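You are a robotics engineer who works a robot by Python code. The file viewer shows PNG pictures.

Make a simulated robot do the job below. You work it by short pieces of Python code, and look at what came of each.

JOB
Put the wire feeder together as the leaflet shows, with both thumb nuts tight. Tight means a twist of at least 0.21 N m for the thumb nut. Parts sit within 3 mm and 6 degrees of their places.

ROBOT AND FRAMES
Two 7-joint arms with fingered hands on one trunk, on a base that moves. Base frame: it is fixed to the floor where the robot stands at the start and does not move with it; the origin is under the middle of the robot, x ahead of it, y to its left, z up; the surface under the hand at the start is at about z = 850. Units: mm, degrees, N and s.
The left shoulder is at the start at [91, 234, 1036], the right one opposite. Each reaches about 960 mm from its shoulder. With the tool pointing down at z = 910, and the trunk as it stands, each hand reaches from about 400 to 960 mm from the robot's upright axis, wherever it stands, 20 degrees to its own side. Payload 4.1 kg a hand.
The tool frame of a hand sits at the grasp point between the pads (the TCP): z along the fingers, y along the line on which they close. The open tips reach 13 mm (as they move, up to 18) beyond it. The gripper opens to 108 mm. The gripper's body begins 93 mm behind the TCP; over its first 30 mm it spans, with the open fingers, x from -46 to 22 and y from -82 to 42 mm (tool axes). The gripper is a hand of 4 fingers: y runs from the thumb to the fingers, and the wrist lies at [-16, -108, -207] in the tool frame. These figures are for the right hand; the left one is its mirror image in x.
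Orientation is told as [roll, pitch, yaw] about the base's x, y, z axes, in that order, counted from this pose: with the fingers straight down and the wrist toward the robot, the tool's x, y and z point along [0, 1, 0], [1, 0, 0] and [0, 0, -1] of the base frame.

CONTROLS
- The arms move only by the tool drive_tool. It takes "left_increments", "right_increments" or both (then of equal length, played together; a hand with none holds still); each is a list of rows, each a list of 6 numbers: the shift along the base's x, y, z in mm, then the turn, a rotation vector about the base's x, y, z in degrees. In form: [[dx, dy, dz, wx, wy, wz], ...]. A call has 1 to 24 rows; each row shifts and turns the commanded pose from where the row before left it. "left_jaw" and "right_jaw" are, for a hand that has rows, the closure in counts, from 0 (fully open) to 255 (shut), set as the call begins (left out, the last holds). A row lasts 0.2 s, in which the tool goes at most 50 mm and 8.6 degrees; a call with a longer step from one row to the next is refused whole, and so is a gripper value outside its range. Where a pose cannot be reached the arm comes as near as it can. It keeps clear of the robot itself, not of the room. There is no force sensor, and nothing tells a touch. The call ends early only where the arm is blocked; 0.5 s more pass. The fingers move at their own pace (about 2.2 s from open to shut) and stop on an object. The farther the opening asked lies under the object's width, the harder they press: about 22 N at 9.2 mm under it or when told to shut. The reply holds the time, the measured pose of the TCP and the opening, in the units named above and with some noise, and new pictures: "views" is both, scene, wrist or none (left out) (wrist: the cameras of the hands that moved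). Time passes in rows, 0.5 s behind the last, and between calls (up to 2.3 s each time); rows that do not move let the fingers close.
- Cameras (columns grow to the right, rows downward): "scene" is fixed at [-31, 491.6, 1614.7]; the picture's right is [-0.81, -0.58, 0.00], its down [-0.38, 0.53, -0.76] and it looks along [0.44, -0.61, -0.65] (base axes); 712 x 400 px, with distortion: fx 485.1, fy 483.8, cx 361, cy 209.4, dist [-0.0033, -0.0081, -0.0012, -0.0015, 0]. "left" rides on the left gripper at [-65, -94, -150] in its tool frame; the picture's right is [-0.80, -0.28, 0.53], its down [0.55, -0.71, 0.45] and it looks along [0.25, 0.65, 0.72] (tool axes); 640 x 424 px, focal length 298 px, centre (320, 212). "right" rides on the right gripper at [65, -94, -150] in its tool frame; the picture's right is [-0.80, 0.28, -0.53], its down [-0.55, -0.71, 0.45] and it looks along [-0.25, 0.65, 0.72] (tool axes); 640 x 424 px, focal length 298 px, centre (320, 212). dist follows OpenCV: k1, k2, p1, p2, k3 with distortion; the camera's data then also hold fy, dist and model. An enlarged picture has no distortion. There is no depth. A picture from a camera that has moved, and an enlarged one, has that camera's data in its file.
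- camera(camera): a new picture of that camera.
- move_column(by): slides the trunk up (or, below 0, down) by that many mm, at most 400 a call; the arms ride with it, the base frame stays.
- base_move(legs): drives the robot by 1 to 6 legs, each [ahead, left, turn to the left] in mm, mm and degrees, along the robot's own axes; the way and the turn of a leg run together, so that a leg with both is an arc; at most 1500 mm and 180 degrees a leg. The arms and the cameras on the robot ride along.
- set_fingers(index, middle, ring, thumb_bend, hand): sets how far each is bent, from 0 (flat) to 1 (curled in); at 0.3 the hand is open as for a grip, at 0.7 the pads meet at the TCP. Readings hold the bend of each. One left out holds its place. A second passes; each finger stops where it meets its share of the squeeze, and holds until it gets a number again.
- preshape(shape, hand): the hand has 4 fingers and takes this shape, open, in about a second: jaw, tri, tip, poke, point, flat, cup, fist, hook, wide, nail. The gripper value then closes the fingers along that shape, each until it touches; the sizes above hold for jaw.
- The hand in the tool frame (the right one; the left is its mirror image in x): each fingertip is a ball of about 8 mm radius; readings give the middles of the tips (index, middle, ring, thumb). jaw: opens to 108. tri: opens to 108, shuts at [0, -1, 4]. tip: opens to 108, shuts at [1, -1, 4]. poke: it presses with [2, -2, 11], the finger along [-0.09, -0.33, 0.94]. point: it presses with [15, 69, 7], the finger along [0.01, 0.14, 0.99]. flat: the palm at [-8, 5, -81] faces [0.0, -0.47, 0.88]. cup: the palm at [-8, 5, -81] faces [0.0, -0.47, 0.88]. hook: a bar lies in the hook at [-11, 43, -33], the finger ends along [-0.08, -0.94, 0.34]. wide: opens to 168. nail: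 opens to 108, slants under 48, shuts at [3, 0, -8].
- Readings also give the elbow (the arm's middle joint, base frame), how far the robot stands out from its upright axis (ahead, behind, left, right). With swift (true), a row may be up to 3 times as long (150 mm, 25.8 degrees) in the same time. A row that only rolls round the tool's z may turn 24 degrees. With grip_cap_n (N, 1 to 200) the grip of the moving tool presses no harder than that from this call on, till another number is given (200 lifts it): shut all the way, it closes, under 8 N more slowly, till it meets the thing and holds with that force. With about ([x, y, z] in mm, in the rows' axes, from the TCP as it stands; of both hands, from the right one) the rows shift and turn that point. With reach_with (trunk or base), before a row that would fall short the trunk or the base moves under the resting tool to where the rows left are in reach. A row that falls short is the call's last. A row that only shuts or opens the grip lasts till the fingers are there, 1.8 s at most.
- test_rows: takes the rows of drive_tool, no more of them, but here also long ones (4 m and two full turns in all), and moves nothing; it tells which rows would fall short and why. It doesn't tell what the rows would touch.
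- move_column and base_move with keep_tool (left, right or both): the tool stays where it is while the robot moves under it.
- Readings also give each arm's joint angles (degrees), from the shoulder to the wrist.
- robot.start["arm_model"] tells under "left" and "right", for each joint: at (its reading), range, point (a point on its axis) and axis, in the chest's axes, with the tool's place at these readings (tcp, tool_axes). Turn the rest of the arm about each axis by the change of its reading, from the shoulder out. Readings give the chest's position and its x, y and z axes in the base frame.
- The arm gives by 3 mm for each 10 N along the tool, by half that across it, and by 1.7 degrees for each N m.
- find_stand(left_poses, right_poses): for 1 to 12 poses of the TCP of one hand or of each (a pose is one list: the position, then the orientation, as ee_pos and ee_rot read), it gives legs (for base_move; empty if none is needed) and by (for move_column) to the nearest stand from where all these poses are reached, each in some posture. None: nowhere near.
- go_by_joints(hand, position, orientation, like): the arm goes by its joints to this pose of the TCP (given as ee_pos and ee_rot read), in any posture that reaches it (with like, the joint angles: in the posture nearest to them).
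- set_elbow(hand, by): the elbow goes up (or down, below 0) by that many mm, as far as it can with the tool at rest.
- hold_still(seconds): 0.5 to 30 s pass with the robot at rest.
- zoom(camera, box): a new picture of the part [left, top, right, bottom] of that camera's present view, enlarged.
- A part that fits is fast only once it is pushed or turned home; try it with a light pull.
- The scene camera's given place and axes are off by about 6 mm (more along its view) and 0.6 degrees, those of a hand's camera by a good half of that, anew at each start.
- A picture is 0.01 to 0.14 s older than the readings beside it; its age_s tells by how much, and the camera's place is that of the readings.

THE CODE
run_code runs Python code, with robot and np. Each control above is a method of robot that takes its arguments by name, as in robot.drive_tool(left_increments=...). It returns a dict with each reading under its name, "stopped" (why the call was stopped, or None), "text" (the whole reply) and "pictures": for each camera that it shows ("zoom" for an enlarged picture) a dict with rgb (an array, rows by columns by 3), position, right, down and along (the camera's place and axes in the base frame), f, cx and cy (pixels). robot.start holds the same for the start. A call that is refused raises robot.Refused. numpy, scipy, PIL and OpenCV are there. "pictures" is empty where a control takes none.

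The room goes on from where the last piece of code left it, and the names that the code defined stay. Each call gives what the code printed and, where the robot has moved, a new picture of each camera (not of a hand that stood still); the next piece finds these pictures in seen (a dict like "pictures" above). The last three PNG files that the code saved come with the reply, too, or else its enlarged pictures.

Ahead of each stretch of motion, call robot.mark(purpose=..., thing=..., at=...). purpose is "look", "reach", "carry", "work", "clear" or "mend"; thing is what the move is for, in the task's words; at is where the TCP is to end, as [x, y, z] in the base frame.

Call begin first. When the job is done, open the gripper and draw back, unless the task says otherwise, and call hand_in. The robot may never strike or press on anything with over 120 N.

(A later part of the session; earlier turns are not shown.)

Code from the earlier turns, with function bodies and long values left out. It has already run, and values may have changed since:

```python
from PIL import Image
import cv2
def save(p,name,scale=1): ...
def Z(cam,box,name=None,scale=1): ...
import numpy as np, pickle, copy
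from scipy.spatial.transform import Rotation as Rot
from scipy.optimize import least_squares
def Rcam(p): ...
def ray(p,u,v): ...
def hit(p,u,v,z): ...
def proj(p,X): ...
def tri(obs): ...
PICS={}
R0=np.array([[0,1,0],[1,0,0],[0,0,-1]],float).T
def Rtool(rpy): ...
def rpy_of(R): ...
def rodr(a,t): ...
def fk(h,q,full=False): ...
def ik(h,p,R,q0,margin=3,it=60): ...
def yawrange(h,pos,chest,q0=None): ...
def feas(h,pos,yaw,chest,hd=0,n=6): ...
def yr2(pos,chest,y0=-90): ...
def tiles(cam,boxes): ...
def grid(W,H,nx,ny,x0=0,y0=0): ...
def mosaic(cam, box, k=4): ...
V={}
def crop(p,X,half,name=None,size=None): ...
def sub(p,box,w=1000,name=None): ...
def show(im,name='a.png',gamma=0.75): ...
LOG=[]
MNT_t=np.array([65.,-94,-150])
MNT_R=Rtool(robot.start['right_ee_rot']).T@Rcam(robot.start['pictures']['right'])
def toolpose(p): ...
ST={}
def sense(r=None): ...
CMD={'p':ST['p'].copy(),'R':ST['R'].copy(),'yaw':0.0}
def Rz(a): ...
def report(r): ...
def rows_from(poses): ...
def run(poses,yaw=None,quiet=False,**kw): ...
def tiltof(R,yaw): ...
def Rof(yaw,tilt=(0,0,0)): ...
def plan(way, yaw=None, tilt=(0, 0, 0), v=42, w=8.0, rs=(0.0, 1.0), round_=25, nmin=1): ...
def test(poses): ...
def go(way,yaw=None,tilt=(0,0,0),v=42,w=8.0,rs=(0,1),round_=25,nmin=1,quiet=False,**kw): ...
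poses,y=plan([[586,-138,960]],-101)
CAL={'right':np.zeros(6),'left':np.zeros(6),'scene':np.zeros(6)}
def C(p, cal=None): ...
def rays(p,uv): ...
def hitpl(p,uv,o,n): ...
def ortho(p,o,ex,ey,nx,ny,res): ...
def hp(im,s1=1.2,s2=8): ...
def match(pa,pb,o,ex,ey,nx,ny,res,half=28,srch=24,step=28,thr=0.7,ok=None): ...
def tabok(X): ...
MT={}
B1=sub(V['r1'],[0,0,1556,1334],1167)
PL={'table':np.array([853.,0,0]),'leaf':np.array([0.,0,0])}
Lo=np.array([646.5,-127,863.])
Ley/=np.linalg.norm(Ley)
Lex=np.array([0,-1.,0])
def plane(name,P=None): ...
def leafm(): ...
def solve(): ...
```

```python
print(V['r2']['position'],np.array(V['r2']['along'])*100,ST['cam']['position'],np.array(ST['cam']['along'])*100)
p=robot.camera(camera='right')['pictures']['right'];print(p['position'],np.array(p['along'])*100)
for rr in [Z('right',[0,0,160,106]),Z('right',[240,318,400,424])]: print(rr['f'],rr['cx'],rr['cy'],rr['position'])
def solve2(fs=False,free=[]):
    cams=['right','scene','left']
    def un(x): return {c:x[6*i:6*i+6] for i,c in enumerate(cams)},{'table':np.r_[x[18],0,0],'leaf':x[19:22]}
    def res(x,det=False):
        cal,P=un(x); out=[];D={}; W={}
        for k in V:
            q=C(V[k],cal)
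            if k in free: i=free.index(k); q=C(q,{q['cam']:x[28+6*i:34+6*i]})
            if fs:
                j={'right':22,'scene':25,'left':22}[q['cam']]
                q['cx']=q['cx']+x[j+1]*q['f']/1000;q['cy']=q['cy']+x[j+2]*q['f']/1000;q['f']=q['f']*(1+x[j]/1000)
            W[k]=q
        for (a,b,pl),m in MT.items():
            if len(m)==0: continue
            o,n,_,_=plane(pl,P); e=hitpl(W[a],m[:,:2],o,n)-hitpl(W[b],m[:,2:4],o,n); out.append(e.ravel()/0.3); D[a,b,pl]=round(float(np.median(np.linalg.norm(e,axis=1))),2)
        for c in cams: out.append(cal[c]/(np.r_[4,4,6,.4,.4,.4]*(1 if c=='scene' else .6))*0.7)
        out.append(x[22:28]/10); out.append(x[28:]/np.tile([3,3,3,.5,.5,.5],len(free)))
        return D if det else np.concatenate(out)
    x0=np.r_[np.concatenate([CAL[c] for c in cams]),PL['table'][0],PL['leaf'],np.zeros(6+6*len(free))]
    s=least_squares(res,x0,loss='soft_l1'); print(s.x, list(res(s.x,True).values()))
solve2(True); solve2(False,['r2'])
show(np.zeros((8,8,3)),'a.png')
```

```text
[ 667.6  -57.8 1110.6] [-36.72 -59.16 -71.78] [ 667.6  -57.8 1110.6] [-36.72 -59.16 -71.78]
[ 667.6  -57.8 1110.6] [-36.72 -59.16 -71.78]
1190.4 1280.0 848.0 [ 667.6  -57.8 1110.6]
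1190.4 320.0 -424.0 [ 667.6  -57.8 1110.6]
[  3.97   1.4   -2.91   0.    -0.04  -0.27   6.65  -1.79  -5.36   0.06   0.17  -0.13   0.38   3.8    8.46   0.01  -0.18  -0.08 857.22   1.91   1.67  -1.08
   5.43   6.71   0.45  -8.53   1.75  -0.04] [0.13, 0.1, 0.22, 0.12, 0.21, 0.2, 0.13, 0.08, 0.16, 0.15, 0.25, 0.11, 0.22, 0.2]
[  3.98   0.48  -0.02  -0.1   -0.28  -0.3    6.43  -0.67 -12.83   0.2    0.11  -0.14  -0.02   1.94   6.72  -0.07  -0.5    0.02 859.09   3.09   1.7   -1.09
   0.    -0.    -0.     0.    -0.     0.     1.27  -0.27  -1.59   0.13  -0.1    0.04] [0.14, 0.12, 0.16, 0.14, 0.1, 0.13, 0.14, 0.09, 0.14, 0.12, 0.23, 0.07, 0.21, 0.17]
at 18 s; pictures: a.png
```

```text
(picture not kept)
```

```python
src=r'''
from scipy.ndimage import map_coordinates
E3=np.eye(3)
def unit(a): return a/np.maximum(np.linalg.norm(a,axis=-1,keepdims=True),1e-9)
def _round(P,T,n1,n2,b,c):
    # P inner edge points, n1,n2 face normals, c camera; returns surface point, visibility, silhouette flag
    v=unit(c-P); f1=(v*n1).sum(1); f2=(v*n2).sum(1); m=unit(n1+n2); s=unit(np.cross(T,v)); s*=np.sign((s*m).sum(1)+1e-12)[:,None]
    sil=(f1>0)!=(f2>0); vis=(f1>0)|(f2>0)
    return P+b*np.where(sil[:,None],s,m),vis,sil
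def edges(pr,c):
    k=pr[0]; out=[]
    if k=='box':
        ce,h,b=np.array(pr[1],float),np.array(pr[2],float),pr[3]; N=10; t=np.linspace(-.82,.82,N)
        for a in range(3):
            i,j=(a+1)%3,(a+2)%3
            for si in(-1,1):
                for sj in(-1,1):
                    P=ce+np.outer(t*(h[a]-b),E3[a])+si*(h[i]-b)*E3[i]+sj*(h[j]-b)*E3[j]; T=np.tile(E3[a],(N,1))
                    X,vis,sil=_round(P,T,np.tile(si*E3[i],(N,1)),np.tile(sj*E3[j],(N,1)),b,c); out.append((X,T,vis,np.where(sil,1,0.5 if b>0.3 else 1)))
    elif k=='cyl':
        ce,a,r,h,b=np.array(pr[1],float),pr[2],pr[3],pr[4],pr[5]; i,j=(a+1)%3,(a+2)%3; N=40; th=(np.arange(N)+.5)*2*np.pi/N
        n=np.outer(np.cos(th),E3[i])+np.outer(np.sin(th),E3[j]); T=np.cross(E3[a],n)
        for s in(-1,1):
            bb=b if s>0 or a!=2 else (pr[6] if len(pr)>6 else 0)
            X,vis,sil=_round(ce+n*(r-bb)+s*(h-bb)*E3[a],T,n,np.tile(s*E3[a],(N,1)),bb,c); out.append((X,T,vis&(sil|(bb<0.35)),np.ones(N)))
        d=c-ce; d[a]=0; L=np.linalg.norm(d); d/=L; w=np.cross(E3[a],d); q=min(r/L,1); N=10
        for s in(-1,1):
            X=ce+r*(q*d+s*np.sqrt(1-q*q)*w)+np.outer(np.linspace(-.85,.85,N)*(h-b),E3[a]); out.append((X,np.tile(E3[a],(N,1)),np.full(N,L>r*1.5),np.ones(N)))
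    elif k=='circ':
        ce,r=np.array(pr[1],float),pr[2]; N=36; th=(np.arange(N)+.5)*2*np.pi/N; n=np.c_[np.cos(th),np.sin(th),0*th]
        out.append((ce+r*n,np.cross(E3[2],n),np.ones(N,bool),np.ones(N)))
    elif k in('rect','poly','line'):
        if k=='rect':
            ce,h=np.array(pr[1],float),pr[2]; P=ce+np.array([[1,1,0],[-1,1,0],[-1,-1,0],[1,-1,0]])*np.r_[h[0],h[1],0]; e=pr[3] if len(pr)>3 else 0.12; N=pr[4] if len(pr)>4 else 8
        else: P=np.array(pr[1],float); e=0.15; N=pr[2] if len(pr)>2 else 6
        for i in range(len(P)-(k=='line')):
            a,b=P[i],P[(i+1)%len(P)]; out.append((a+np.outer(np.linspace(e,1-e,N),b-a),np.tile(unit(b-a),(N,1)),np.ones(N,bool),np.ones(N)))
    elif k=='hex':
        ce,af,h,ph=np.array(pr[1],float),pr[2],pr[3],np.radians(pr[4]); N=6; r=af/np.sqrt(3)
        cr=lambda t:np.array([np.cos(t),np.sin(t),0])
        for i in range(6):
            t=ph+i*np.pi/3; T=np.tile(E3[2],(N,1))
            X,vis,sil=_round(ce+r*cr(t)+np.outer(np.linspace(-.8,.7,N)*h,E3[2]),T,np.tile(cr(t-np.pi/6),(N,1)),np.tile(cr(t+np.pi/6),(N,1)),0,c); out.append((X,T,vis,np.ones(N)))
            a,b=r*cr(t),r*cr(t+np.pi/3); T=np.tile(unit(b-a),(N,1))
            X,vis,sil=_round(ce+a+np.outer(np.linspace(.15,.85,N),b-a)-h*E3[2],T,np.tile(cr(t+np.pi/6),(N,1)),np.tile(-E3[2],(N,1)),0,c); out.append((X,T,vis,np.ones(N)))
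    elif k=='ball':
        ce,r=np.array(pr[1],float),pr[2]; v=unit(c-ce); a=unit(E3[2]-v*v[2]); b=np.cross(v,a); N=16; th=np.linspace(-1.2,1.2,N); n=np.outer(np.cos(th),a)+np.outer(np.sin(th),b)
        out.append((ce+r*n,np.cross(v,n),np.ones(N,bool),np.ones(N)))
    return [np.concatenate(z) for z in zip(*out)]
def inside(pr,P,m=0.25):
    k=pr[0]
    if k=='box': 
        q=np.abs(P-np.array(pr[1]))-(np.array(pr[2])-pr[3]); return np.linalg.norm(np.maximum(q,0),axis=-1)+np.minimum(q.max(-1),0)<pr[3]-m
    if k in('cyl','hex'):
        a,r,h,b=(pr[2],pr[3],pr[4],pr[5]) if k=='cyl' else (2,pr[2]/2,pr[3],0); d=P-np.array(pr[1]); ax=np.abs(d[...,a]); rr=np.sqrt(np.maximum((d*d).sum(-1)-ax*ax,0))
        q=np.stack([rr-(r-b),ax-(h-b)],-1); return np.linalg.norm(np.maximum(q,0),axis=-1)+np.minimum(q.max(-1),0)<b-m
    if k=='caps':
        a,b=np.array(pr[1],float),np.array(pr[2],float); t=np.clip((P-a)@(b-a)/((b-a)@(b-a)),0,1); return np.linalg.norm(P-a-t[...,None]*(b-a),axis=-1)<pr[3]
    return np.zeros(P.shape[:-1],bool)
STEPS=np.r_[np.arange(0.5,12,0.7),np.arange(12,130,1.6)]
def occluded(X,c,bodies):
    P=X[:,None,:]+unit(c-X)[:,None,:]*STEPS[None,:,None]; o=np.zeros(len(X),bool)
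    for R,t,prs in bodies:
        Q=(P-t)@R
        for pr in prs:
            if pr[0] in('box','cyl','hex','caps'): o|=inside(pr,Q).any(1)
    return o
def sample(p,bodies):
    c=np.array(p['position'],float); out=[]
    for bi,(R,t,prs) in enumerate(bodies):
        cl=R.T@(c-t)
        for pr in prs:
            if pr[0]=='caps': continue
            X,T,vis,w=edges(pr,cl); out.append((X@R.T+t,T@R.T,vis,w,np.full(len(X),bi)))
    return [np.concatenate(z) for z in zip(*out)]
def feat(p):
    if '_g' not in p['_']: p['_']['_g']=cv2.GaussianBlur(np.sqrt(p['rgb'].astype(np.float32))*16,(0,0),0.8)
    return p['_']['_g']
def detect(p,bodies,occ,srch,gmin=1.2):
    X,T,vis,w,bi=sample(p,bodies); c=np.array(p['position'],float); uv=proj(p,X); tt=unit(proj(p,X+0.1*T)-uv); n=np.c_[-tt[:,1],tt[:,0]]
    dep=(X-c)@np.array(p['along']); sc=p['f']/dep; H,W=p['rgb'].shape[:2]; mg=srch*sc+4
    vis=vis&(dep>20)&(uv[:,0]>mg)&(uv[:,0]<W-mg)&(uv[:,1]>mg)&(uv[:,1]<H-mg); idx=np.where(vis)[0]
    if len(idx): idx=idx[~occluded(X[idx],c,list(bodies)+list(occ))]
    if len(idx)==0: return None
    S=int(np.ceil(srch*np.median(sc[idx])*2))+3; s=np.arange(-S,S+1)*0.5; g=feat(p)
    pr=0
    for k in(-2,-1,0,1,2):
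        Q=uv[idx,None,:]+n[idx,None,:]*s[None,:,None]+tt[idx,None,:]*k*1.2-0.5
        pr=pr+cv2.remap(g,Q[...,0].astype(np.float32),Q[...,1].astype(np.float32),cv2.INTER_CUBIC)/5
    G=np.linalg.norm(pr[:,2:]-pr[:,:-2],axis=2)/np.sqrt(3); ss=s[1:-1]
    pk=(G[:,1:-1]>=G[:,:-2])&(G[:,1:-1]>G[:,2:]); scr=np.where(pk,G[:,1:-1]*np.exp(-0.5*(ss[1:-1]/(0.4*S))**2),0); j=scr.argmax(1)+1; r_=np.arange(len(idx))
    a,b,d=G[r_,j-1],G[r_,j],G[r_,j+1]; off=ss[j]+0.5*np.clip(0.5*(a-d)/np.minimum(a-2*b+d,-1e-6),-1,1); ok=(scr.max(1)>0)&(b>gmin)
    idx=idx[ok]
    return dict(idx=idx,uv=uv[idx]+n[idx]*off[ok,None],n=n[idx],sc=sc[idx],w=w[idx]*np.clip(b[ok]/5,0.3,1),bi=bi[idx])
def fit(build,x0,sig,srch=(2.5,1.2,0.6),verbose=True,gmin=1.2,prior0=None):
    # build(x)-> list of (picture, bodies, occluders)
    x=np.array(x0,float); xp=x.copy() if prior0 is None else np.array(prior0,float); sig=np.array(sig,float)
    for sr in srch:
        D=[detect(p,b,o,sr,gmin) for p,b,o in build(x)]; s0=max(0.12,sr*0.25)
        def rs(x):
            return [(((proj(p,sample(p,b)[0][d['idx']])-d['uv'])*d['n']).sum(1)/d['sc']) if d is not None else np.zeros(0) for (p,b,o),d in zip(build(x),D)]
        W0=np.concatenate([d['w'] for d in D if d is not None])
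        for it in range(3):
            e=np.concatenate(rs(x)); J=np.array([(np.concatenate(rs(x+np.eye(len(x))[i]*0.01))-e)/0.01 for i in range(len(x))]).T; dx=np.zeros(len(x))
            for k in range(8):
                w=W0**2/(1+((e+J@dx)/s0)**2)/0.35**2; A=J.T@(J*w[:,None])+np.diag(1/sig**2); dx=-np.linalg.solve(A,J.T@(w*e)+(x-xp)/sig**2)
            x=x+dx
            if np.abs(dx).max()<0.02: break
    FIT.update(build=build,x=x,D=D,sd=np.sqrt(np.diag(np.linalg.inv(A))))
    if verbose: print('x',x,'\n sd',FIT['sd'],'\n res',[(len(e),round(float(np.median(np.abs(e))),2)) for e in rs(x) if len(e)])
    return x
FIT={}
def overlay(items,center,half,size=520,gamma=0.7,name='a.png',cols=None):
    ims=[]
    for k,(p,b,o) in enumerate(items):
        ce=center[k] if np.ndim(center)==2 else center
        q=crop(p,ce,half,size=size); im=(255*(cv2.resize(q['rgb'],(size,size))/255.)**gamma).astype(np.uint8)
        if b:
            X,T,vis,w,bi=sample(p,b); uv=proj(q,X); vis=vis&(uv>0).all(1)&(uv<size).all(1); vis[vis]=~occluded(X[vis],np.array(p['position'],float),list(b)+list(o))
            for (u,v),i in zip(uv[vis],bi[vis]): cv2.circle(im,(int((u-.5)*8),int((v-.5)*8)),8,[(0,255,255),(255,0,255),(255,255,0),(0,255,0)][i%4],-1,cv2.LINE_AA,3)
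        ims.append(im)
    cols=cols or len(ims)
    while len(ims)%cols: ims.append(np.zeros_like(ims[0]))
    Image.fromarray(np.vstack([np.hstack(ims[i:i+cols]) for i in range(0,len(ims),cols)])).save(name)
def shift(p,d,rv=None):
    q=dict(p); q['position']=np.array(p['position'])+np.array(d)
    if rv is not None: q['right'],q['down'],q['along']=(Rot.from_rotvec(rv,degrees=True).as_matrix()@Rcam(p)).T
    return q
'''
open('fitlib.py','w').write(src); exec(src)
for v in V.values(): v['_']={}
CAL.update(right=np.array([3.98,0.48,-0.02,-0.1,-0.28,-0.3]),scene=np.array([6.43,-0.67,-12.83,0.2,0.11,-0.14]),left=np.array([-0.02,1.94,6.72,-0.07,-0.5,0.02])); PL['table'][0]=859.09; PL['leaf']=np.array([3.09,1.7,-1.09])
A=C(PICS['A']); B1=C(sub(V['r1'],[0,0,1556,1334],1167)); r0=dict(PICS['r0'],cam='right')
print(tri([(A,311,376),(C(r0),613/2,777/2)]),tri([(A,311,209),(C(r0),392,366),(B1,985,913)]),tri([(A,227,183),(C(r0),831/2,651/2)]))
zb=tri([(A,311,376),(C(r0),613/2,777/2)])[0][2]
pts={'sC':(573,353),'sG':(314,203),'sB':(855,514),'T1':(311,376),'T2':(548,519),'p1':(431,445),'p2':(708,265),'h1':(505,257),'h2':(741,391),'v1':(308,256),'v2':(759,520),'s1':(226,208),'s2':(857,577),'c1':(415,55),'c2':(45,272),'c3':(752,712),'c4':(1127,440)}
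W={k:hit(A,*v,zb) for k,v in pts.items()}; yb=np.degrees(np.arctan2(*(W['sG']-W['sB'])[[1,0]])); print(W['sC'],yb)
for k,v in W.items(): print(k,(Rz(-yb)@(v-W['sC']))[:2],end='; ')
for k,(u,v) in {'p1':(448,238),'h1':(514,153),'v1':(311,209),'s1':(227,183)}.items():
    o,d=ray(A,u,v); t=((W[k]-o)[:2]@d[:2])/(d[:2]@d[:2]); print(k,(o+t*d)[2]-zb)
```

```text
(array([ 431.33, -313.63,  904.76]), array([0.18, 0.18])) (array([ 461.01, -357.47,  921.53]), array([0.61, 0.58, 0.92])) (array([ 492.15, -363.59,  914.46]), array([0.18, 0.18]))
[ 379.41 -363.79  904.76] -10.49689550791767
sC [0. 0.]; sG [96.21 -0.38]; sB [-95.27  -0.38]; T1 [42.04 58.91]; T2 [-41.66  58.82]; p1 [-0.2  57.79]; p2 [  0.36 -58.05]; h1 [ 41.81 -19.98]; h2 [-42.04 -19.81]; v1 [80.01 19.45]; v2 [-79.62  19.58]; s1 [111.71  19.43]; s2 [-111.24   19.49]; c1 [127.1  -77.33]; c2 [125.18  77.8 ]; c3 [-125.16   79.34]; c4 [-125.92  -77.23]; p1 67.15189403333181
h1 35.040067791103866
v1 16.014850771509373
s1 8.595612555899834
at 18 s; pictures: none, as the robot has not moved
```

```python
BN=['x','y','z','yaw','gU','ga','gb','ca','cb','tU','tV','ta','tb','pV','pr','ph','qr','qh','hU','hV','haf','hh','hph','thr','thh','vU','vV','vr','vh','sU','sr','sh','LU','LV','hph2']
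bx0=[379.4,-363.8,904.8,-10.5,96,10,5,10,4.5,42,59,5,10,58,7,58,4,68,42,-20,12,24,0,4,36,80,19.5,6,17,111.5,3,9,126,78,0]
def baseprims(x,outline=True):
    d=dict(zip(BN,x)); g=lambda k:d[k]; P=[('rect',(0,0,0),(g('ca'),g('cb')))]
    for s in(1,-1):
        P+=[('rect',(s*g('gU'),0,0),(g('ga'),g('gb'))),('rect',(s*g('tU'),g('tV'),0),(g('ta'),g('tb'))),
            ('cyl',(0,s*g('pV'),g('ph')/2),2,g('pr'),g('ph')/2,0.6),('cyl',(0,s*g('pV'),(g('ph')+g('qh'))/2),2,g('qr'),(g('qh')-g('ph'))/2,2.0),
            ('hex',(s*g('hU'),g('hV'),g('hh')/2),g('haf'),g('hh')/2,g('hph') if s>0 else g('hph2')),('cyl',(s*g('hU'),g('hV'),(g('hh')+g('thh'))/2),2,g('thr'),(g('thh')-g('hh'))/2,1.5),
            ('cyl',(s*g('vU'),g('vV'),g('vh')/2),2,g('vr'),g('vh')/2,2.0),('cyl',(s*g('sU'),g('vV'),g('sh')/2),2,g('sr'),g('sh')/2,1.8)]
    if outline: P+=[('rect',(0,0,0),(g('LU'),g('LV')),0.07,30)]
    return P
def basebody(x=None,outline=True):
    x=BX if x is None else x
    return (Rz(x[3]),np.array(x[:3]),baseprims(x,outline))
s1=C(V['s1']); r0=C(V['r0']); r1=C(V['r1'])
BX=fit(lambda x:[(p,[basebody(x)],[]) for p in (s1,r0,r1)],bx0,[3,3,3,1]+[2]*18+[10]+[2]*11+[10],srch=(2,1.2,0.7))
print({k:round(v,2) for k,v in zip(BN,BX)})
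overlay([(s1,[basebody()],[])],BX[:3]+[0,0,15],125,size=1300)
im=Image.open('a.png'); im.crop((0,230,1300,1100)).save('a.png')
```

```text
x [ 379.45 -363.78  904.67  -10.47   95.45    9.28    4.24    9.25    4.22   41.67   58.71    4.27    9.18   57.59    6.75   55.88    3.85   67.23   41.81
  -19.93   11.63   22.82   -0.75    3.75   34.95   79.5    19.75    5.83   16.54  111.38    2.8     8.82  127.15   77.49    1.79] 
 sd [0.04 0.07 0.07 0.02 0.05 0.05 0.07 0.13 0.15 0.06 0.07 0.05 0.06 0.05 0.05 0.11 0.05 0.13 0.05 0.08 0.12 0.13 1.6  0.07 0.12 0.04 0.06 0.04 0.14 0.05 0.04
 0.12 0.04 0.06 1.67] 
 res [(936, 0.09), (224, 0.12), (176, 0.16)]
{'x': np.float64(379.45), 'y': np.float64(-363.78), 'z': np.float64(904.67), 'yaw': np.float64(-10.47), 'gU': np.float64(95.45), 'ga': np.float64(9.28), 'gb': np.float64(4.24), 'ca': np.float64(9.25), 'cb': np.float64(4.22), 'tU': np.float64(41.67), 'tV': np.float64(58.71), 'ta': np.float64(4.27), 'tb': np.float64(9.18), 'pV': np.float64(57.59), 'pr': np.float64(6.75), 'ph': np.float64(55.88), 'qr': np.float64(3.85), 'qh': np.float64(67.23), 'hU': np.float64(41.81), 'hV': np.float64(-19.93), 'haf': np.float64(11.63), 'hh': np.float64(22.82), 'hph': np.float64(-0.75), 'thr': np.float64(3.75), 'thh': np.float64(34.95), 'vU': np.float64(79.5), 'vV': np.float64(19.75), 'vr': np.float64(5.83), 'vh': np.float64(16.54), 'sU': np.float64(111.38), 'sr': np.float64(2.8), 'sh': np.float64(8.82), 'LU': np.float64(127.15), 'LV': np.float64(77.49), 'hph2': np.float64(1.79)}
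at 18 s; pictures: a.png
```

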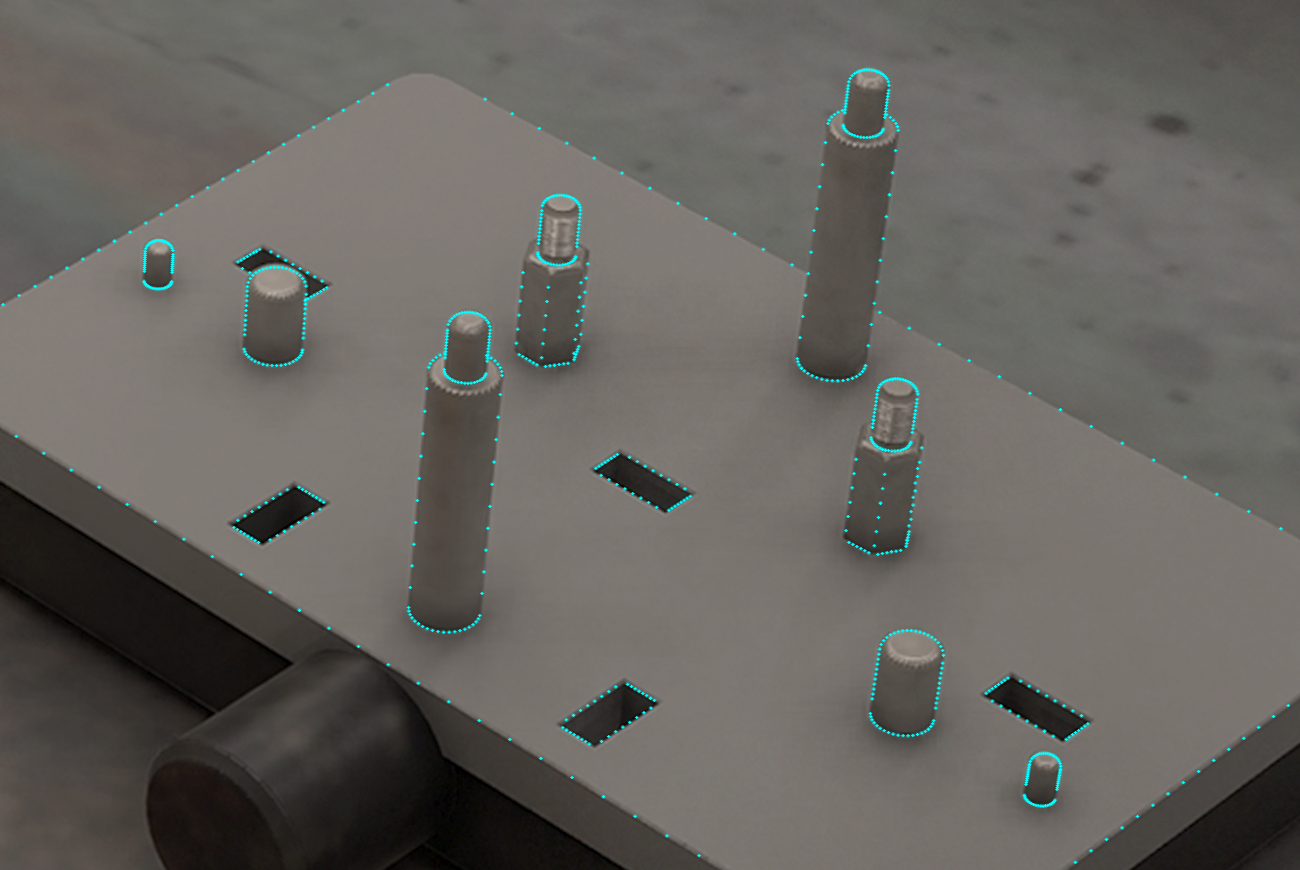

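```python
TRUE=dict(gU=96,tU=42,tV=59,pV=58,hU=42,hV=-20,vU=80,vV=20,sU=112,LU=128,LV=78,hph=0,hph2=0)
OFF={}
def W_(k,cal=None,off=None):
    o=(OFF if off is None else off).get(k); p=C(V[k],cal)
    return p if o is None else shift(p,o[:3],o[3:])
def ba(bviews,freeviews,usef=False):
    global BX
    cams=['right','scene']; fv=list(freeviews); nb=len(BN); fixed=[BN.index(k) for k in TRUE]; fr=[i for i in range(nb) if i not in fixed]
    bx=BX.copy(); D={k:detect(W_(k),[basebody(BX)],OCC.get(k,[]),0.8) for k in bviews}
    for k in TRUE: bx[BN.index(k)]=TRUE[k]
    def un(x):
        cal=dict(CAL); cal.update({c:x[6*i:6*i+6] for i,c in enumerate(cams)}); P={'table':np.r_[x[12],0,0],'leaf':x[13:16]}
        off={k:x[16+6*i:22+6*i] for i,k in enumerate(fv)}; b=bx.copy(); b[fr]=x[16+6*len(fv):]; return cal,P,off,b
    def res(x,det=False):
        cal,P,off,b=un(x); Wv={k:W_(k,cal,off) for k in V}; out=[];I={}
        for (a,c,pl),m in MT.items():
            if len(m)==0 or 'l0' in (a,c): continue
            o,n,_,_=plane(pl,P); e=hitpl(Wv[a],m[:,:2],o,n)-hitpl(Wv[c],m[:,2:4],o,n); out.append(e.ravel()/0.25); I[a,c,pl]=round(float(np.median(np.linalg.norm(e,axis=1))),2)
        for k,d in D.items():
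            e=((proj(Wv[k],sample(Wv[k],[basebody(b)])[0][d['idx']])-d['uv'])*d['n']).sum(1)/d['sc']; out.append(e*d['w']/0.2); I[k]=round(float(np.median(np.abs(e))),2)
        if det: return I
        e=np.concatenate(out); e=np.sign(e)*np.sqrt(np.log1p(e*e)); pri=[cal[c]/(np.r_[4,4,8,.4,.4,.4]*(1 if c=='scene' else .6)) for c in cams]
        pri+=[off[k]/np.repeat(freeviews[k],3) for k in fv]+[(b[fr]-bx[fr])/5]
        return np.concatenate([e*0.5]+pri)
    x0=np.r_[CAL['right'],CAL['scene'],PL['table'][0],PL['leaf'],np.concatenate([OFF.get(k,np.zeros(6)) for k in fv]),bx[fr]]
    s=least_squares(res,x0,max_nfev=25); cal,P,off,b=un(s.x); CAL.update(cal);PL.update(P);OFF.update(off);BX=b
    print(CAL,PL,off,res(s.x,True),sep='\n'); print({k:round(float(v),2) for k,v in zip(BN,BX)})
    print('sd',np.sqrt(np.diag(np.linalg.inv(s.jac.T@s.jac)))[:13])
OCC={}
ba(['s1','r0','r1'],{'r0':(2,.2),'r1':(.4,.05),'r2':(.4,.05)})
```

```text
{'right': array([ 2.38,  1.11,  0.36, -0.22, -0.2 , -0.03]), 'left': array([-0.02,  1.94,  6.72, -0.07, -0.5 ,  0.02]), 'scene': array([  1.59,   2.44, -17.7 ,   0.15,   0.38,   0.07])}
{'table': array([854.45,   0.  ,   0.  ]), 'leaf': array([ 0.25,  1.67, -1.41])}
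{'r0': array([-0.4 , -0.54, -0.36, -0.05,  0.05, -0.06]), 'r1': array([ 0.06, -0.05, -0.13,  0.  ,  0.04, -0.01]), 'r2': array([ 0.01,  0.04,  0.16, -0.04,  0.  ,  0.01])}
{('s1', 'r0', 'table'): 0.1, ('s1', 'r1', 'table'): 0.1, ('s1', 'r2', 'table'): 0.14, ('r0', 'r1', 'table'): 0.09, ('r0', 'r2', 'table'): 0.11, ('r1', 'r2', 'table'): 0.13, ('s1', 'r0', 'leaf'): 0.12, ('s1', 'r1', 'leaf'): 0.12, ('s1', 'r2', 'leaf'): 0.21, ('r0', 'r1', 'leaf'): 0.06, ('r0', 'r2', 'leaf'): 0.2, ('r1', 'r2', 'leaf'): 0.18, 's1': 0.09, 'r0': 0.14, 'r1': 0.12}
{'x': 377.08, 'y': -363.95, 'z': 900.11, 'yaw': -10.76, 'gU': 96.0, 'ga': 9.33, 'gb': 4.3, 'ca': 9.3, 'cb': 4.23, 'tU': 42.0, 'tV': 59.0, 'ta': 4.28, 'tb': 9.28, 'pV': 58.0, 'pr': 6.8, 'ph': 56.28, 'qr': 3.87, 'qh': 67.72, 'hU': 42.0, 'hV': -20.0, 'haf': 11.79, 'hh': 23.04, 'hph': 0.0, 'thr': 3.85, 'thh': 35.11, 'vU': 80.0, 'vV': 20.0, 'vr': 5.86, 'vh': 16.79, 'sU': 112.0, 'sr': 2.85, 'sh': 8.93, 'LU': 128.0, 'LV': 78.0, 'hph2': 0.0}
sd [1.29 1.15 1.7  0.09 0.08 0.11 2.41 1.77 1.59 0.01 0.12 0.1  2.32]
at 18 s; pictures: none, as the robot has not moved
```

```python
def pose4(x): return Rz(x[3]),np.array(x[:3],float)
def pose6(x): return Rz(x[3])@Rot.from_rotvec([x[4],x[5],0],degrees=True).as_matrix(),np.array(x[:3],float)
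def guideprims(d):
    L,Wd,H,nr,nl,nz,ta,tb,th,tx=d
    P=[('box',(0,0,H/2),(L/2,Wd/2,H/2),0.8),('box',(tx,0,-th/2+1),(ta,tb,th/2+1),0.4)]
    if nl>0: P.append(('cyl',(L/2+nl/2-1,0,nz),0,nr,nl/2+1,1.5))
    return P
A=C(dict(PICS['s_loose0'],cam='scene')); B2=shift(C(sub(V['r2'],[0,0,1596,1692],1064)),OFF['r2'][:3],OFF['r2'][3:])
print(tri([(A,411/2,171/2),(B2,767,812)]),tri([(A,456/2,149/2),(B2,781,772)]),tri([(A,379/2,92/2),(B2,702,729)]),tri([(A,414/2,257/2),(B2,730,829)]))
vs=[W_(k) for k in ('s1','r0','r1','r2')]
x=fit(lambda x:[(p,[(*pose4(x),guideprims(x[4:]))],[]) for p in vs],[584,-141,866,-11,30,14,28,6,16,18,9,4,11,0],[3,3,3,5,3,2,3,2,3,3,1,1,2,1],srch=(3,2,1.2,0.7))
overlay([(p,[(*pose4(x),guideprims(x[4:]))],[]) for p in (vs[0],vs[1],vs[3])],x[:3]+[5,0,10],36,size=460)
```

```text
(array([ 569.64, -134.74,  894.04]), array([0.11, 0.11])) (array([ 567.17, -148.31,  892.92]), array([0.01, 0.01])) (array([ 595.46, -152.82,  893.72]), array([0.47, 0.47])) (array([ 570.11, -134.34,  867.75]), array([0.6, 0.6]))
x [ 582.52 -143.81  866.46  -11.29   29.44   13.75   27.88    5.84   15.84   15.93    8.72    3.82   11.86    0.02] 
 sd [0.05 0.03 0.13 0.11 0.1  0.08 0.17 0.04 0.11 0.17 0.12 0.08 0.21 0.13] 
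 res [(159, 0.08), (137, 0.09), (122, 0.16), (138, 0.08)]
at 18 s; pictures: a.png
```

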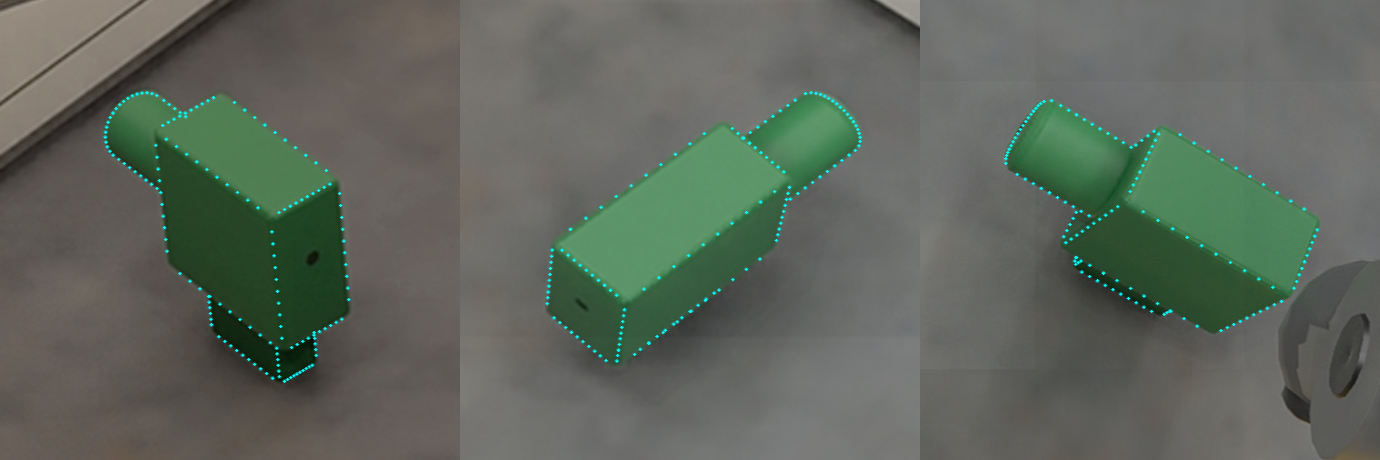

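```python
GD=[29.6,13.8,27.9,5.85,15.9,16,8.8,3.85,11.9,0]; GREEN=x[:4].copy()
def look(X,half=45,k=None,cam='right'):
    # enlarged picture around a point; corrected camera pose
    if cam=='right': p=C(dict(ST['cam'],cam='right')); W,H=640,424
    else: p=C(dict(SC0,cam='scene')); W,H=712,400
    c=proj(p,X)[0]; d=(np.array(X)-p['position'])@np.array(p['along']); h=half*p['f']/d
    k=k or min(6,H/(2*h)) if cam=='right' else (k or 6)
    if cam=='right' and H/k>=2*h-1:
        w2,h2=W/k/2,H/k/2; cx=np.clip(c[0],w2,W-w2); cy=np.clip(c[1],h2,H-h2); z=dict(Z(cam,[cx-w2,cy-h2,cx+w2,cy+h2]),cam=cam)
    else:
        b=[max(0,int(c[0]-h)),max(0,int(c[1]-h)),min(W,int(c[0]+h)),min(H,int(c[1]+h))]; z=mosaic(cam,b,k)
    z['_']={}; z['raw']=dict(z); q=C(z); return q
SC0={k:v for k,v in seen['scene'].items() if k!='rgb'}
def tipsbody(r=None):
    t=(r or ST['r'])['right_fingertips']; return (ST['R'],ST['p'],[('ball',t[0],8),('ball',t[3],8)])
ps=look(ST['p']+[0,0,30],70,cam='scene'); pr=look(ST['p'],50)
x=fit(lambda x:[(p,[(ST['R'],ST['p']+ST['R']@x[:3],[('ball',ST['r']['right_fingertips'][0],x[3]),('ball',ST['r']['right_fingertips'][3],x[4])])],[]) for p in (ps,pr)],[0,0,0,8,8],[2,2,2,1,1],srch=(3,2,1))
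overlay([(p,[tipsbody()],[]) for p in (ps,pr)],[ST['p']+[0,0,30],ST['p']],65,size=650)
```

```text
x [ 0.66  0.24 -0.16  7.    8.47] 
 sd [0.11 0.15 0.36 0.22 0.2 ] 
 res [(32, 0.2), (28, 0.09)]
at 18 s; pictures: a.png
```

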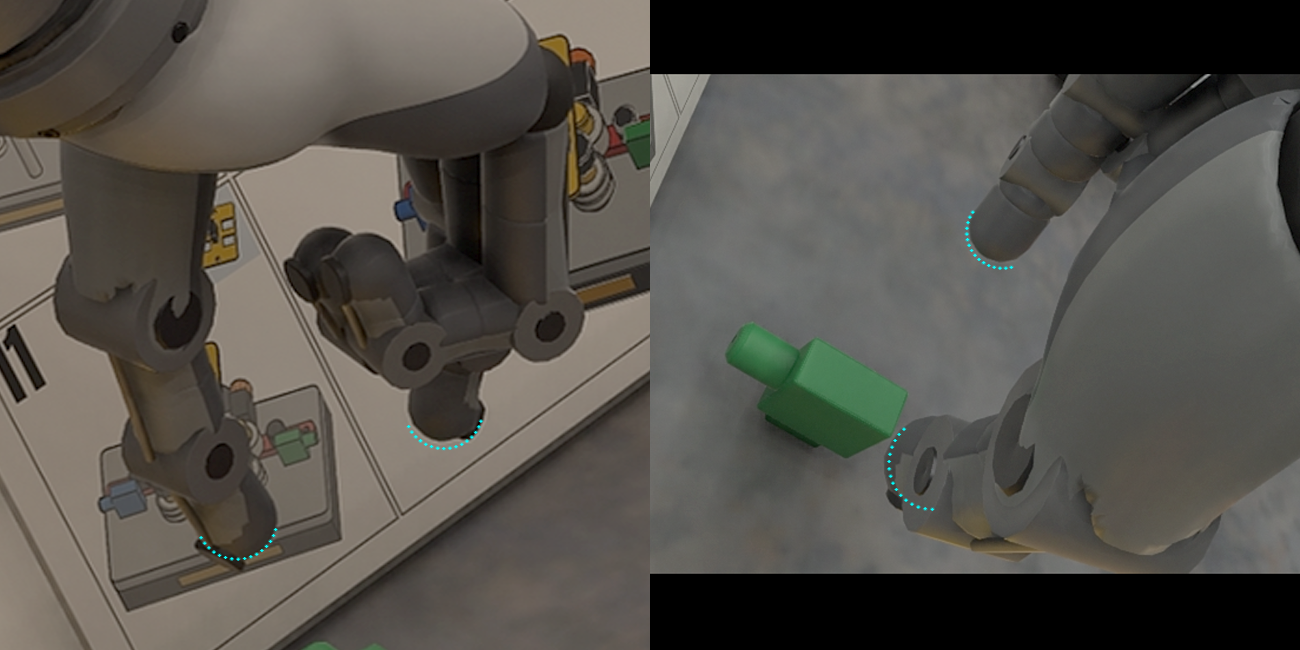

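```python
qa=crop(ps,ST['p']+[0,0,30],65,size=650); qb=crop(pr,ST['p'],65,size=650)
def ontool(q,u,v,x):
    X=hitpl(q,[u,v],ST['p']+ST['R'][:,0]*x,ST['R'][:,0])[0]; return ST['R'].T@(X-ST['p'])
print(ST['r']['right_fingertips'])
for n,u,v,xx in [('ringPIP',549,328,-37),('ringDIP',413,356,-36),('ringtip',365,270,-27.4),('ringMCP',525,140,-27),('thIP',220,460,-12),('thMCP',175,325,-15),('thbase',135,160,-5)]: print(n,ontool(qa,u,v,xx))
for n,u,v,xx in [('thIP',926-650,468,7),('thMCP',1015-650,445,7),('ixDIP',1016-650,147,8)]: print(n,ontool(qb,u,v,xx))
q=C(V['r2']); q=sub(q,[0,0,1596,1692],1064); print('ixPIP',ontool(q,933,486,9))
```

```text
[[-0.6, 26.9, 4.4], [-9.9, -4.1, -51.6], [-27.3, -8.5, -59.6], [-2.5, -27.8, 2.9]]
ringPIP [-37.    27.71 -34.7 ]
ringDIP [-36.    -5.1  -43.64]
ringtip [-27.4   -8.38 -61.13]
ringMCP [-27.    32.7  -72.01]
thIP [-12.   -36.28 -21.53]
thMCP [-15.   -44.69 -59.59]
thbase [ -5.   -42.53 -91.29]
thIP [  7.   -37.99 -17.65]
thMCP [  7.   -40.33 -44.37]
ixDIP [ 8.   39.71 -7.15]
ixPIP [  9.    52.32 -28.53]
at 18 s; pictures: none, as the robot has not moved
```

```python
YB=BX[3]
def B(u,v,z=0): return np.array(BX[:3])+Rz(BX[3])@np.array([u,v,z],float)
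def jaw(op): return int(np.clip(round(255-op*255/102.),0,255))
def grip(j=255,n=1,**kw):
    r=robot.drive_tool(right_increments=[[0,0,0,0,0,0]]*n,right_jaw=j,**kw); sense(r); report(r); return r
def settle(p,yaw=None,tilt=(0,0,0),**kw):
    # go to p, allowing for the present offset between reading and command
    return go([np.array(p)-(ST['p']-CMD['p'])],yaw,tilt,**kw)
yaw=GREEN[3]-90
tcp=GREEN[:3]+[0,0,25.6]-Rof(yaw)@np.array([-0.3,-0.5,0])
robot.mark(purpose='reach',thing='green guide',at=list(map(float,tcp)))
off=ST['p']-CMD['p']
r=go([tcp-off+[0,0,30],tcp-off],yaw,v=20,rs=(0,.5),right_jaw=jaw(30))
r=grip()
ps=look(GREEN[:3]+[0,0,30],55,cam='scene'); pr=look(GREEN[:3]+[0,0,15],40)
x=fit(lambda x:[(p,[(*pose6(x),guideprims(GD))],[]) for p in (ps,pr)],np.r_[GREEN,0,0],[1,1,1,2,2,2],srch=(1.5,1,.6))
overlay([(p,[(*pose6(x),guideprims(GD))],[]) for p in (ps,pr)],[GREEN[:3]+[0,0,30],GREEN[:3]+[0,0,15]],45,size=600)
```

```text
t 19.8 stop None | tcp [ 581.94 -142.67  892.6 ] rpy [  -0.04   -0.21 -101.57] | cmd-diff [-1.18  2.17  1.19] [-0.2   0.08 -0.29] | open 30.6 tips [-0.7, 23.0, 3.7] [-2.1, -24.0, 3.0] q [ 113.   53. -116.   80.  -81.  100.  -41.]
t 21.5 stop None | tcp [ 582.01 -142.41  892.93] rpy [  -0.05   -0.17 -101.53] | cmd-diff [-1.11  2.44  1.52] [-0.15  0.08 -0.25] | open 9.8 tips [0.9, 11.4, 4.4] [1.2, -12.6, 3.3] q [ 113.   53. -116.   80.  -81.  100.  -41.]
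x [ 582.8  -142.27  867.69  -11.25    0.98    0.27] 
 sd [0.08 0.08 0.1  0.27 0.24 0.27] 
 res [(123, 0.14), (122, 0.1)]
at 22 s; pictures: scene, right, a.png
```

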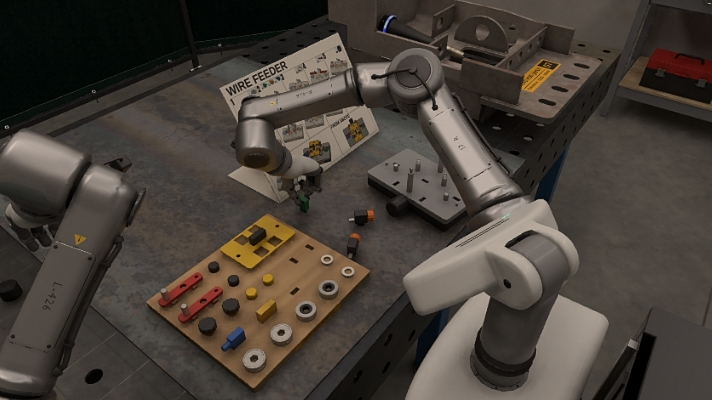

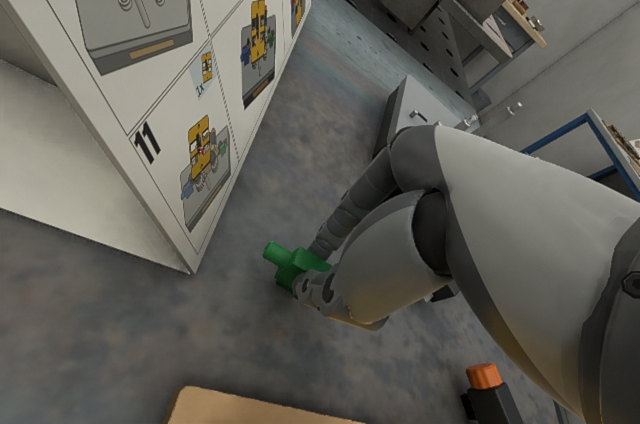

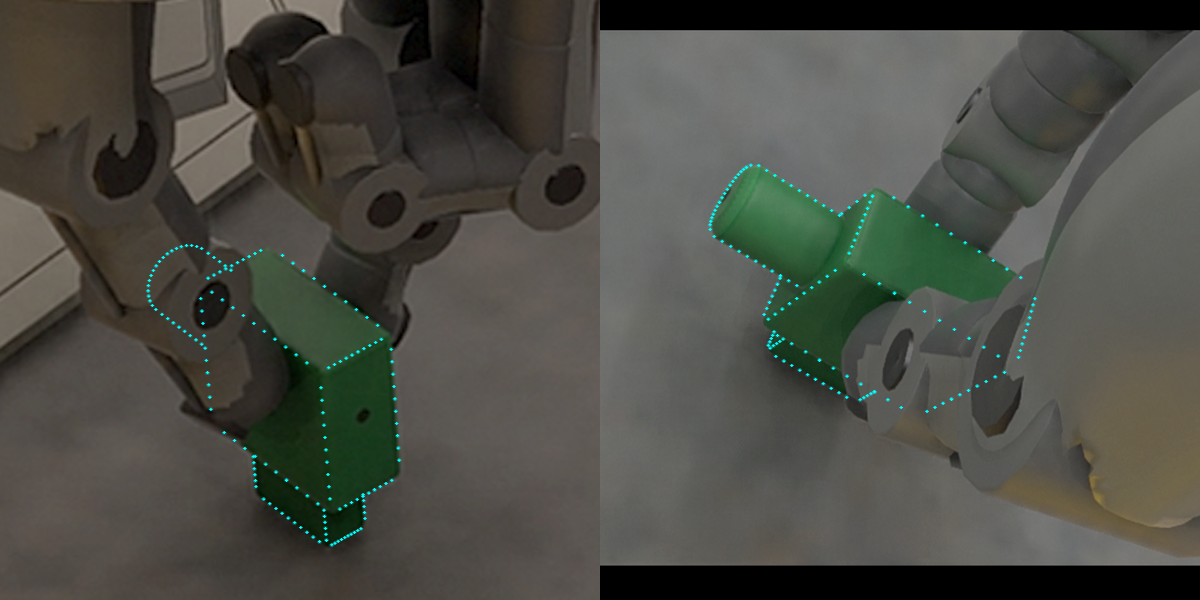

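```python
def handcaps(r=None,grow=0):
    t=np.array((r or ST['r'])['right_fingertips']); I,M,Rg,T=t; a=np.clip((I[1]-11)/16,0,2.5)
    ID=I+[0,14-a,-9.5-2*a]; IP=I+[0,31-6*a,-27-5*a]; TI=T+[-1,-11+2*a,-22]; TM=T+[-2,-22+8*a,-53]
    c=[(I,ID,7.5),(ID,IP,9),(IP,(6,38,-75),10),(T,TI,8.5),(TI,TM,11),(TM,(0,-40,-95),17),((0,-40,-95),(-10,-60,-140),26),
       ((-28,28,-36),(-28,-5,-44),9),((-28,28,-36),(-28,33,-75),9),((-28,-5,-44),Rg,8),((-10,30,-33),(-10,-2,-37),9),((-10,30,-33),(-10,36,-75),9),((-10,-2,-37),M,8),
       ((-30,25,-100),(5,25,-100),20),((-25,-10,-118),(0,-10,-118),25)]
    return [('caps',np.array(p,float),np.array(q,float),rr+grow) for p,q,rr in c]
def handbody(grow=1.0): return (ST['R'].copy(),ST['p'].copy(),handcaps(grow=grow))
def inhand(R,t): return ST['R'].T@R,ST['R'].T@(t-ST['p'])
def held(): return ST['R']@HELD[0],ST['p']+ST['R']@HELD[1]
def tool_for(Rw,tw):
    R=Rw@HELD[0].T; return tw-R@HELD[1],R
def yawtilt(R,near):
    y=rpy_of(R)[2]; y+=360*np.round((near-y)/360)
    for _ in range(3): y+=tiltof(R,y)[2]
    return y,tiltof(R,y)
HELD=inhand(*pose6(x)); print(HELD[1])
p,R=tool_for(Rz(YB),B(96,0,12+6)); yaw,tl=yawtilt(R,-100); print(p,yaw,tl)
poses,_=plan([CMD['p']*[1,1,0]+[0,0,975],[p[0],p[1],975],p],yaw,tl,round_=50); print(test(poses))
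robot.mark(purpose='carry',thing='green guide',at=list(map(float,p)))
r=run(poses,yaw)
def views(X,hs=50,hr=45): return look(X,hs,cam='scene'),look(X,hr)
def measure(prims,X=None,extra=[],hs=60,hr=60,srch=(2.5,1.2,.6),sig=[2,2,2,3,3,3],show_=True,half=38,size=560,sigd=1.5):
    # held part's pose, and the hand camera's offset, against the base in both cameras
    R0_,t0=held(); X=t0 if X is None else X; ps,pr=views(X,hs,hr); H=[handbody()]; fixed=[basebody()]+extra
    def part(x): return (Rot.from_rotvec(x[3:6],degrees=True).as_matrix()@R0_,t0+x[:3]+x[6:9],prims)
    def build(x): return [(shift(ps,x[9:12]),[part(x)]+fixed,H),(shift(pr,x[6:9]),[part(x)]+fixed,H)]
    x=fit(build,np.zeros(12),list(sig)+[sigd]*3+[.15]*3,srch=srch)
    Rw,tw,_=part(x); global HELD,DELTA; DELTA=x[6:9].copy(); HELD=inhand(Rw,tw-DELTA)
    print('part in base frame',Rz(-YB)@(tw-BX[:3]),'rot',Rot.from_matrix(Rz(-YB)@Rw).as_euler('xyz',degrees=True),'delta',DELTA)
    if show_: overlay(build(x),X,half,size=size)
    return Rw,tw
Rw,tw=measure(guideprims(GD),B(96,0,15))
```

```text
[ 0.76 -0.37 25.23]
[ 470.58 -381.58  943.34] -101.0451472866401 [ 0.23 -1.15 -0.  ]
every row is in reach
right fingertips at the last pose, as now bent (base frame): [[469.0, -392.0, 941.0], [462.0, -374.0, 1001.0], [445.0, -365.0, 1009.0], [473.0, -368.0, 941.0]]
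t 24.8 stop None | tcp [ 471.01 -379.73  945.52] rpy [  -0.04   -0.83 -101.17] | cmd-diff [0.43 1.85 2.18] [ 0.37  0.2  -0.13] | open 9.7 tips [0.9, 11.4, 4.4] [1.2, -12.6, 3.3] q [ 123.   88. -123.   95.  -96.  101.  -61.]
x [ 0.   -0.3   0.24 -0.28 -0.   -0.17 -0.2  -0.75 -0.32 -0.02  0.08 -0.1 ] 
 sd [0.1  0.15 0.23 0.31 0.24 0.32 0.09 0.08 0.19 0.07 0.11 0.09] 
 res [(402, 0.12), (299, 0.09)]
part in base frame [95.97  0.97 20.09] rot [ 0.05  0.21 -0.3 ] delta [-0.2  -0.75 -0.32]
at 25 s; pictures: scene, right, a.png
```

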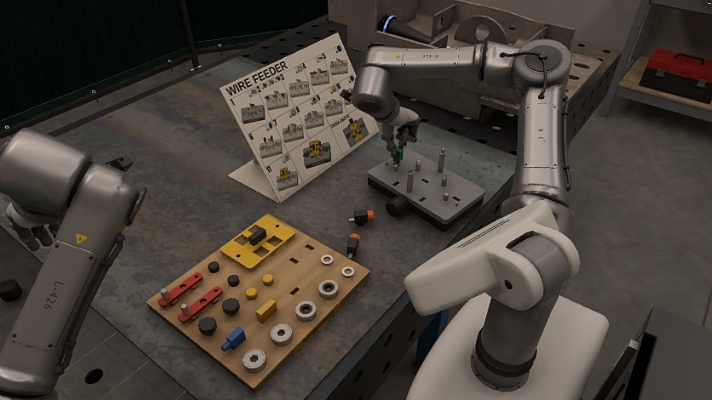

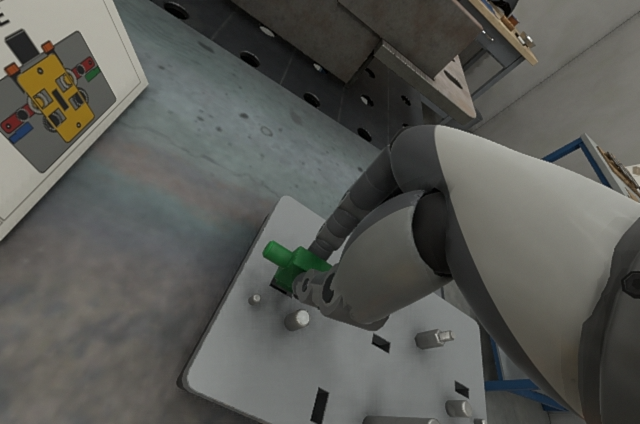

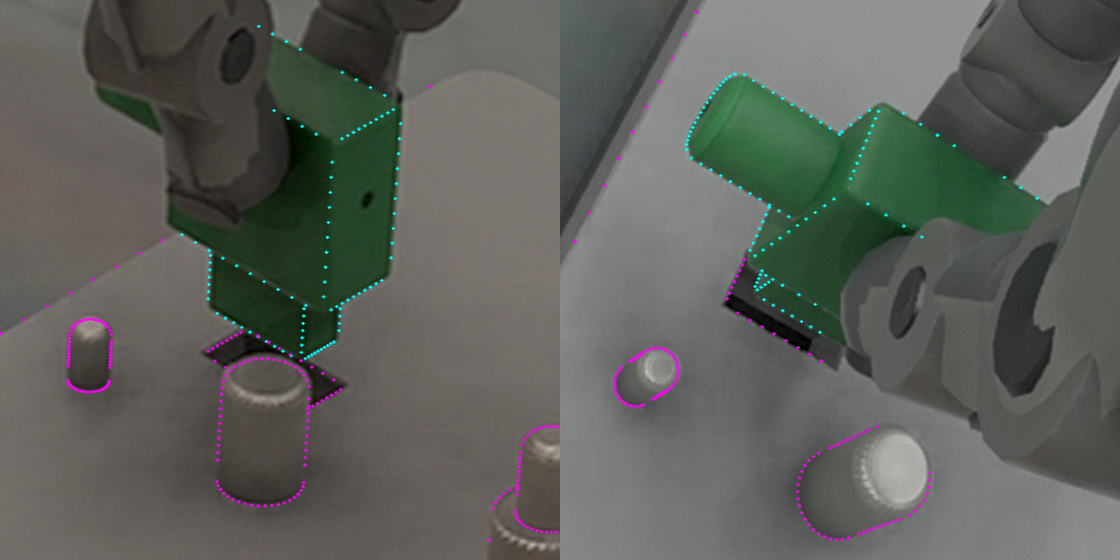

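```python
def partnow(pr=True):
    R,t=held(); t=t+DELTA; u=Rz(-YB)@(t-BX[:3]); e=Rot.from_matrix(Rz(-YB)@R).as_euler('xyz',degrees=True)
    if pr: print('   part uvz',u,'rot',e)
    return u,e
def steer(uvz,ang=0,n=2,rot=True,lat=True,first=False,**kw):
    # move the held part from where it is measured to uvz (turned by ang about the plate's normal)
    R,t=held(); t=t+DELTA; dR=(Rz(YB+ang)@R.T) if rot else np.eye(3)
    dp=B(*uvz)+dR@(ST['p']+DELTA-t)-(ST['p']+DELTA)
    if not lat: dp[:2]=0
    rv=Rot.from_matrix(dR).as_rotvec(); poses=[]
    for i in range(1,n+1):
        a=i/n; b=min(1,2*a) if first else a
        poses.append((CMD['p']+dp*[b,b,a],Rot.from_rotvec(rv*b).as_matrix()@CMD['R']))
    yaw,_=yawtilt(poses[-1][1],CMD['yaw']); r=run(poses,yaw,**kw); return partnow()
def dz(d,n=2,**kw):
    r=run([(CMD['p']+[0,0,d*i/n],CMD['R']) for i in range(1,n+1)],**kw); return partnow()
robot.mark(purpose='carry',thing='green guide',at=list(map(float,ST['p']-[0,0,20])))
steer((96,0,13.5),n=2,first=True)
```

```text
t 25.7 stop None | tcp [ 470.19 -380.43  938.11] rpy [   0.28   -1.16 -100.6 ] | cmd-diff [-0.15  2.07  1.37] [0.07 0.14 0.15] | open 9.7 tips [0.9, 11.4, 4.4] [1.2, -12.6, 3.3] q [ 123.   88. -123.   96.  -97.  100.  -60.]
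   part uvz [95.43 -0.01 12.69] rot [-0.28 -0.11  0.28]
at 26 s; pictures: scene, right
```

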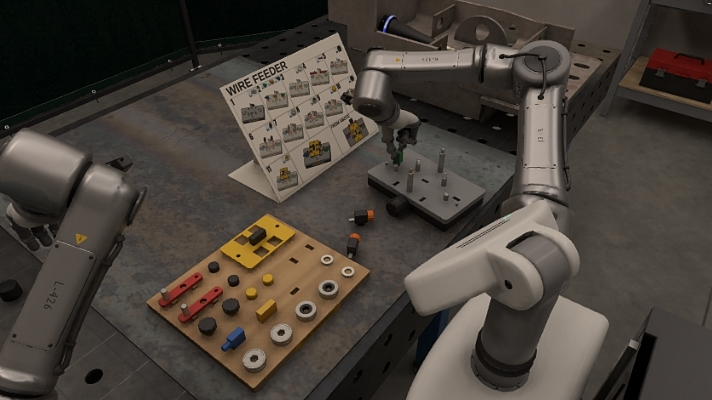

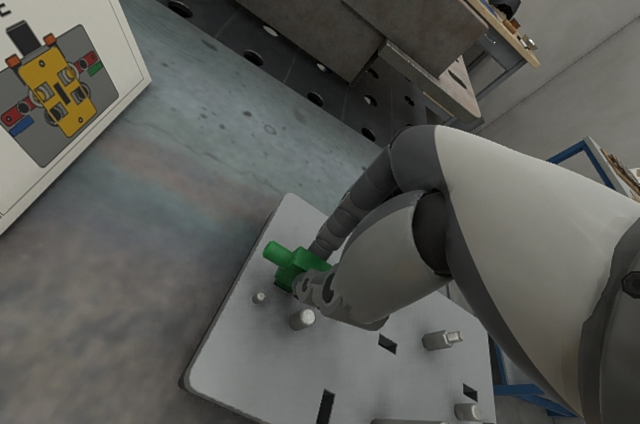

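```python
steer((96,0,8),n=3,rot=False,first=True)
```

```text
t 26.8 stop None | tcp [ 468.94 -381.81  932.52] rpy [   0.32   -1.19 -100.69] | cmd-diff [-1.96  0.79  0.47] [0.04 0.11 0.07] | open 9.7 tips [0.9, 11.4, 4.4] [1.2, -12.6, 3.3] q [ 122.   88. -123.   96.  -97.  100.  -60.]
   part uvz [94.48 -1.61  7.11] rot [-0.31 -0.15  0.19]
at 27 s; pictures: scene, right
```

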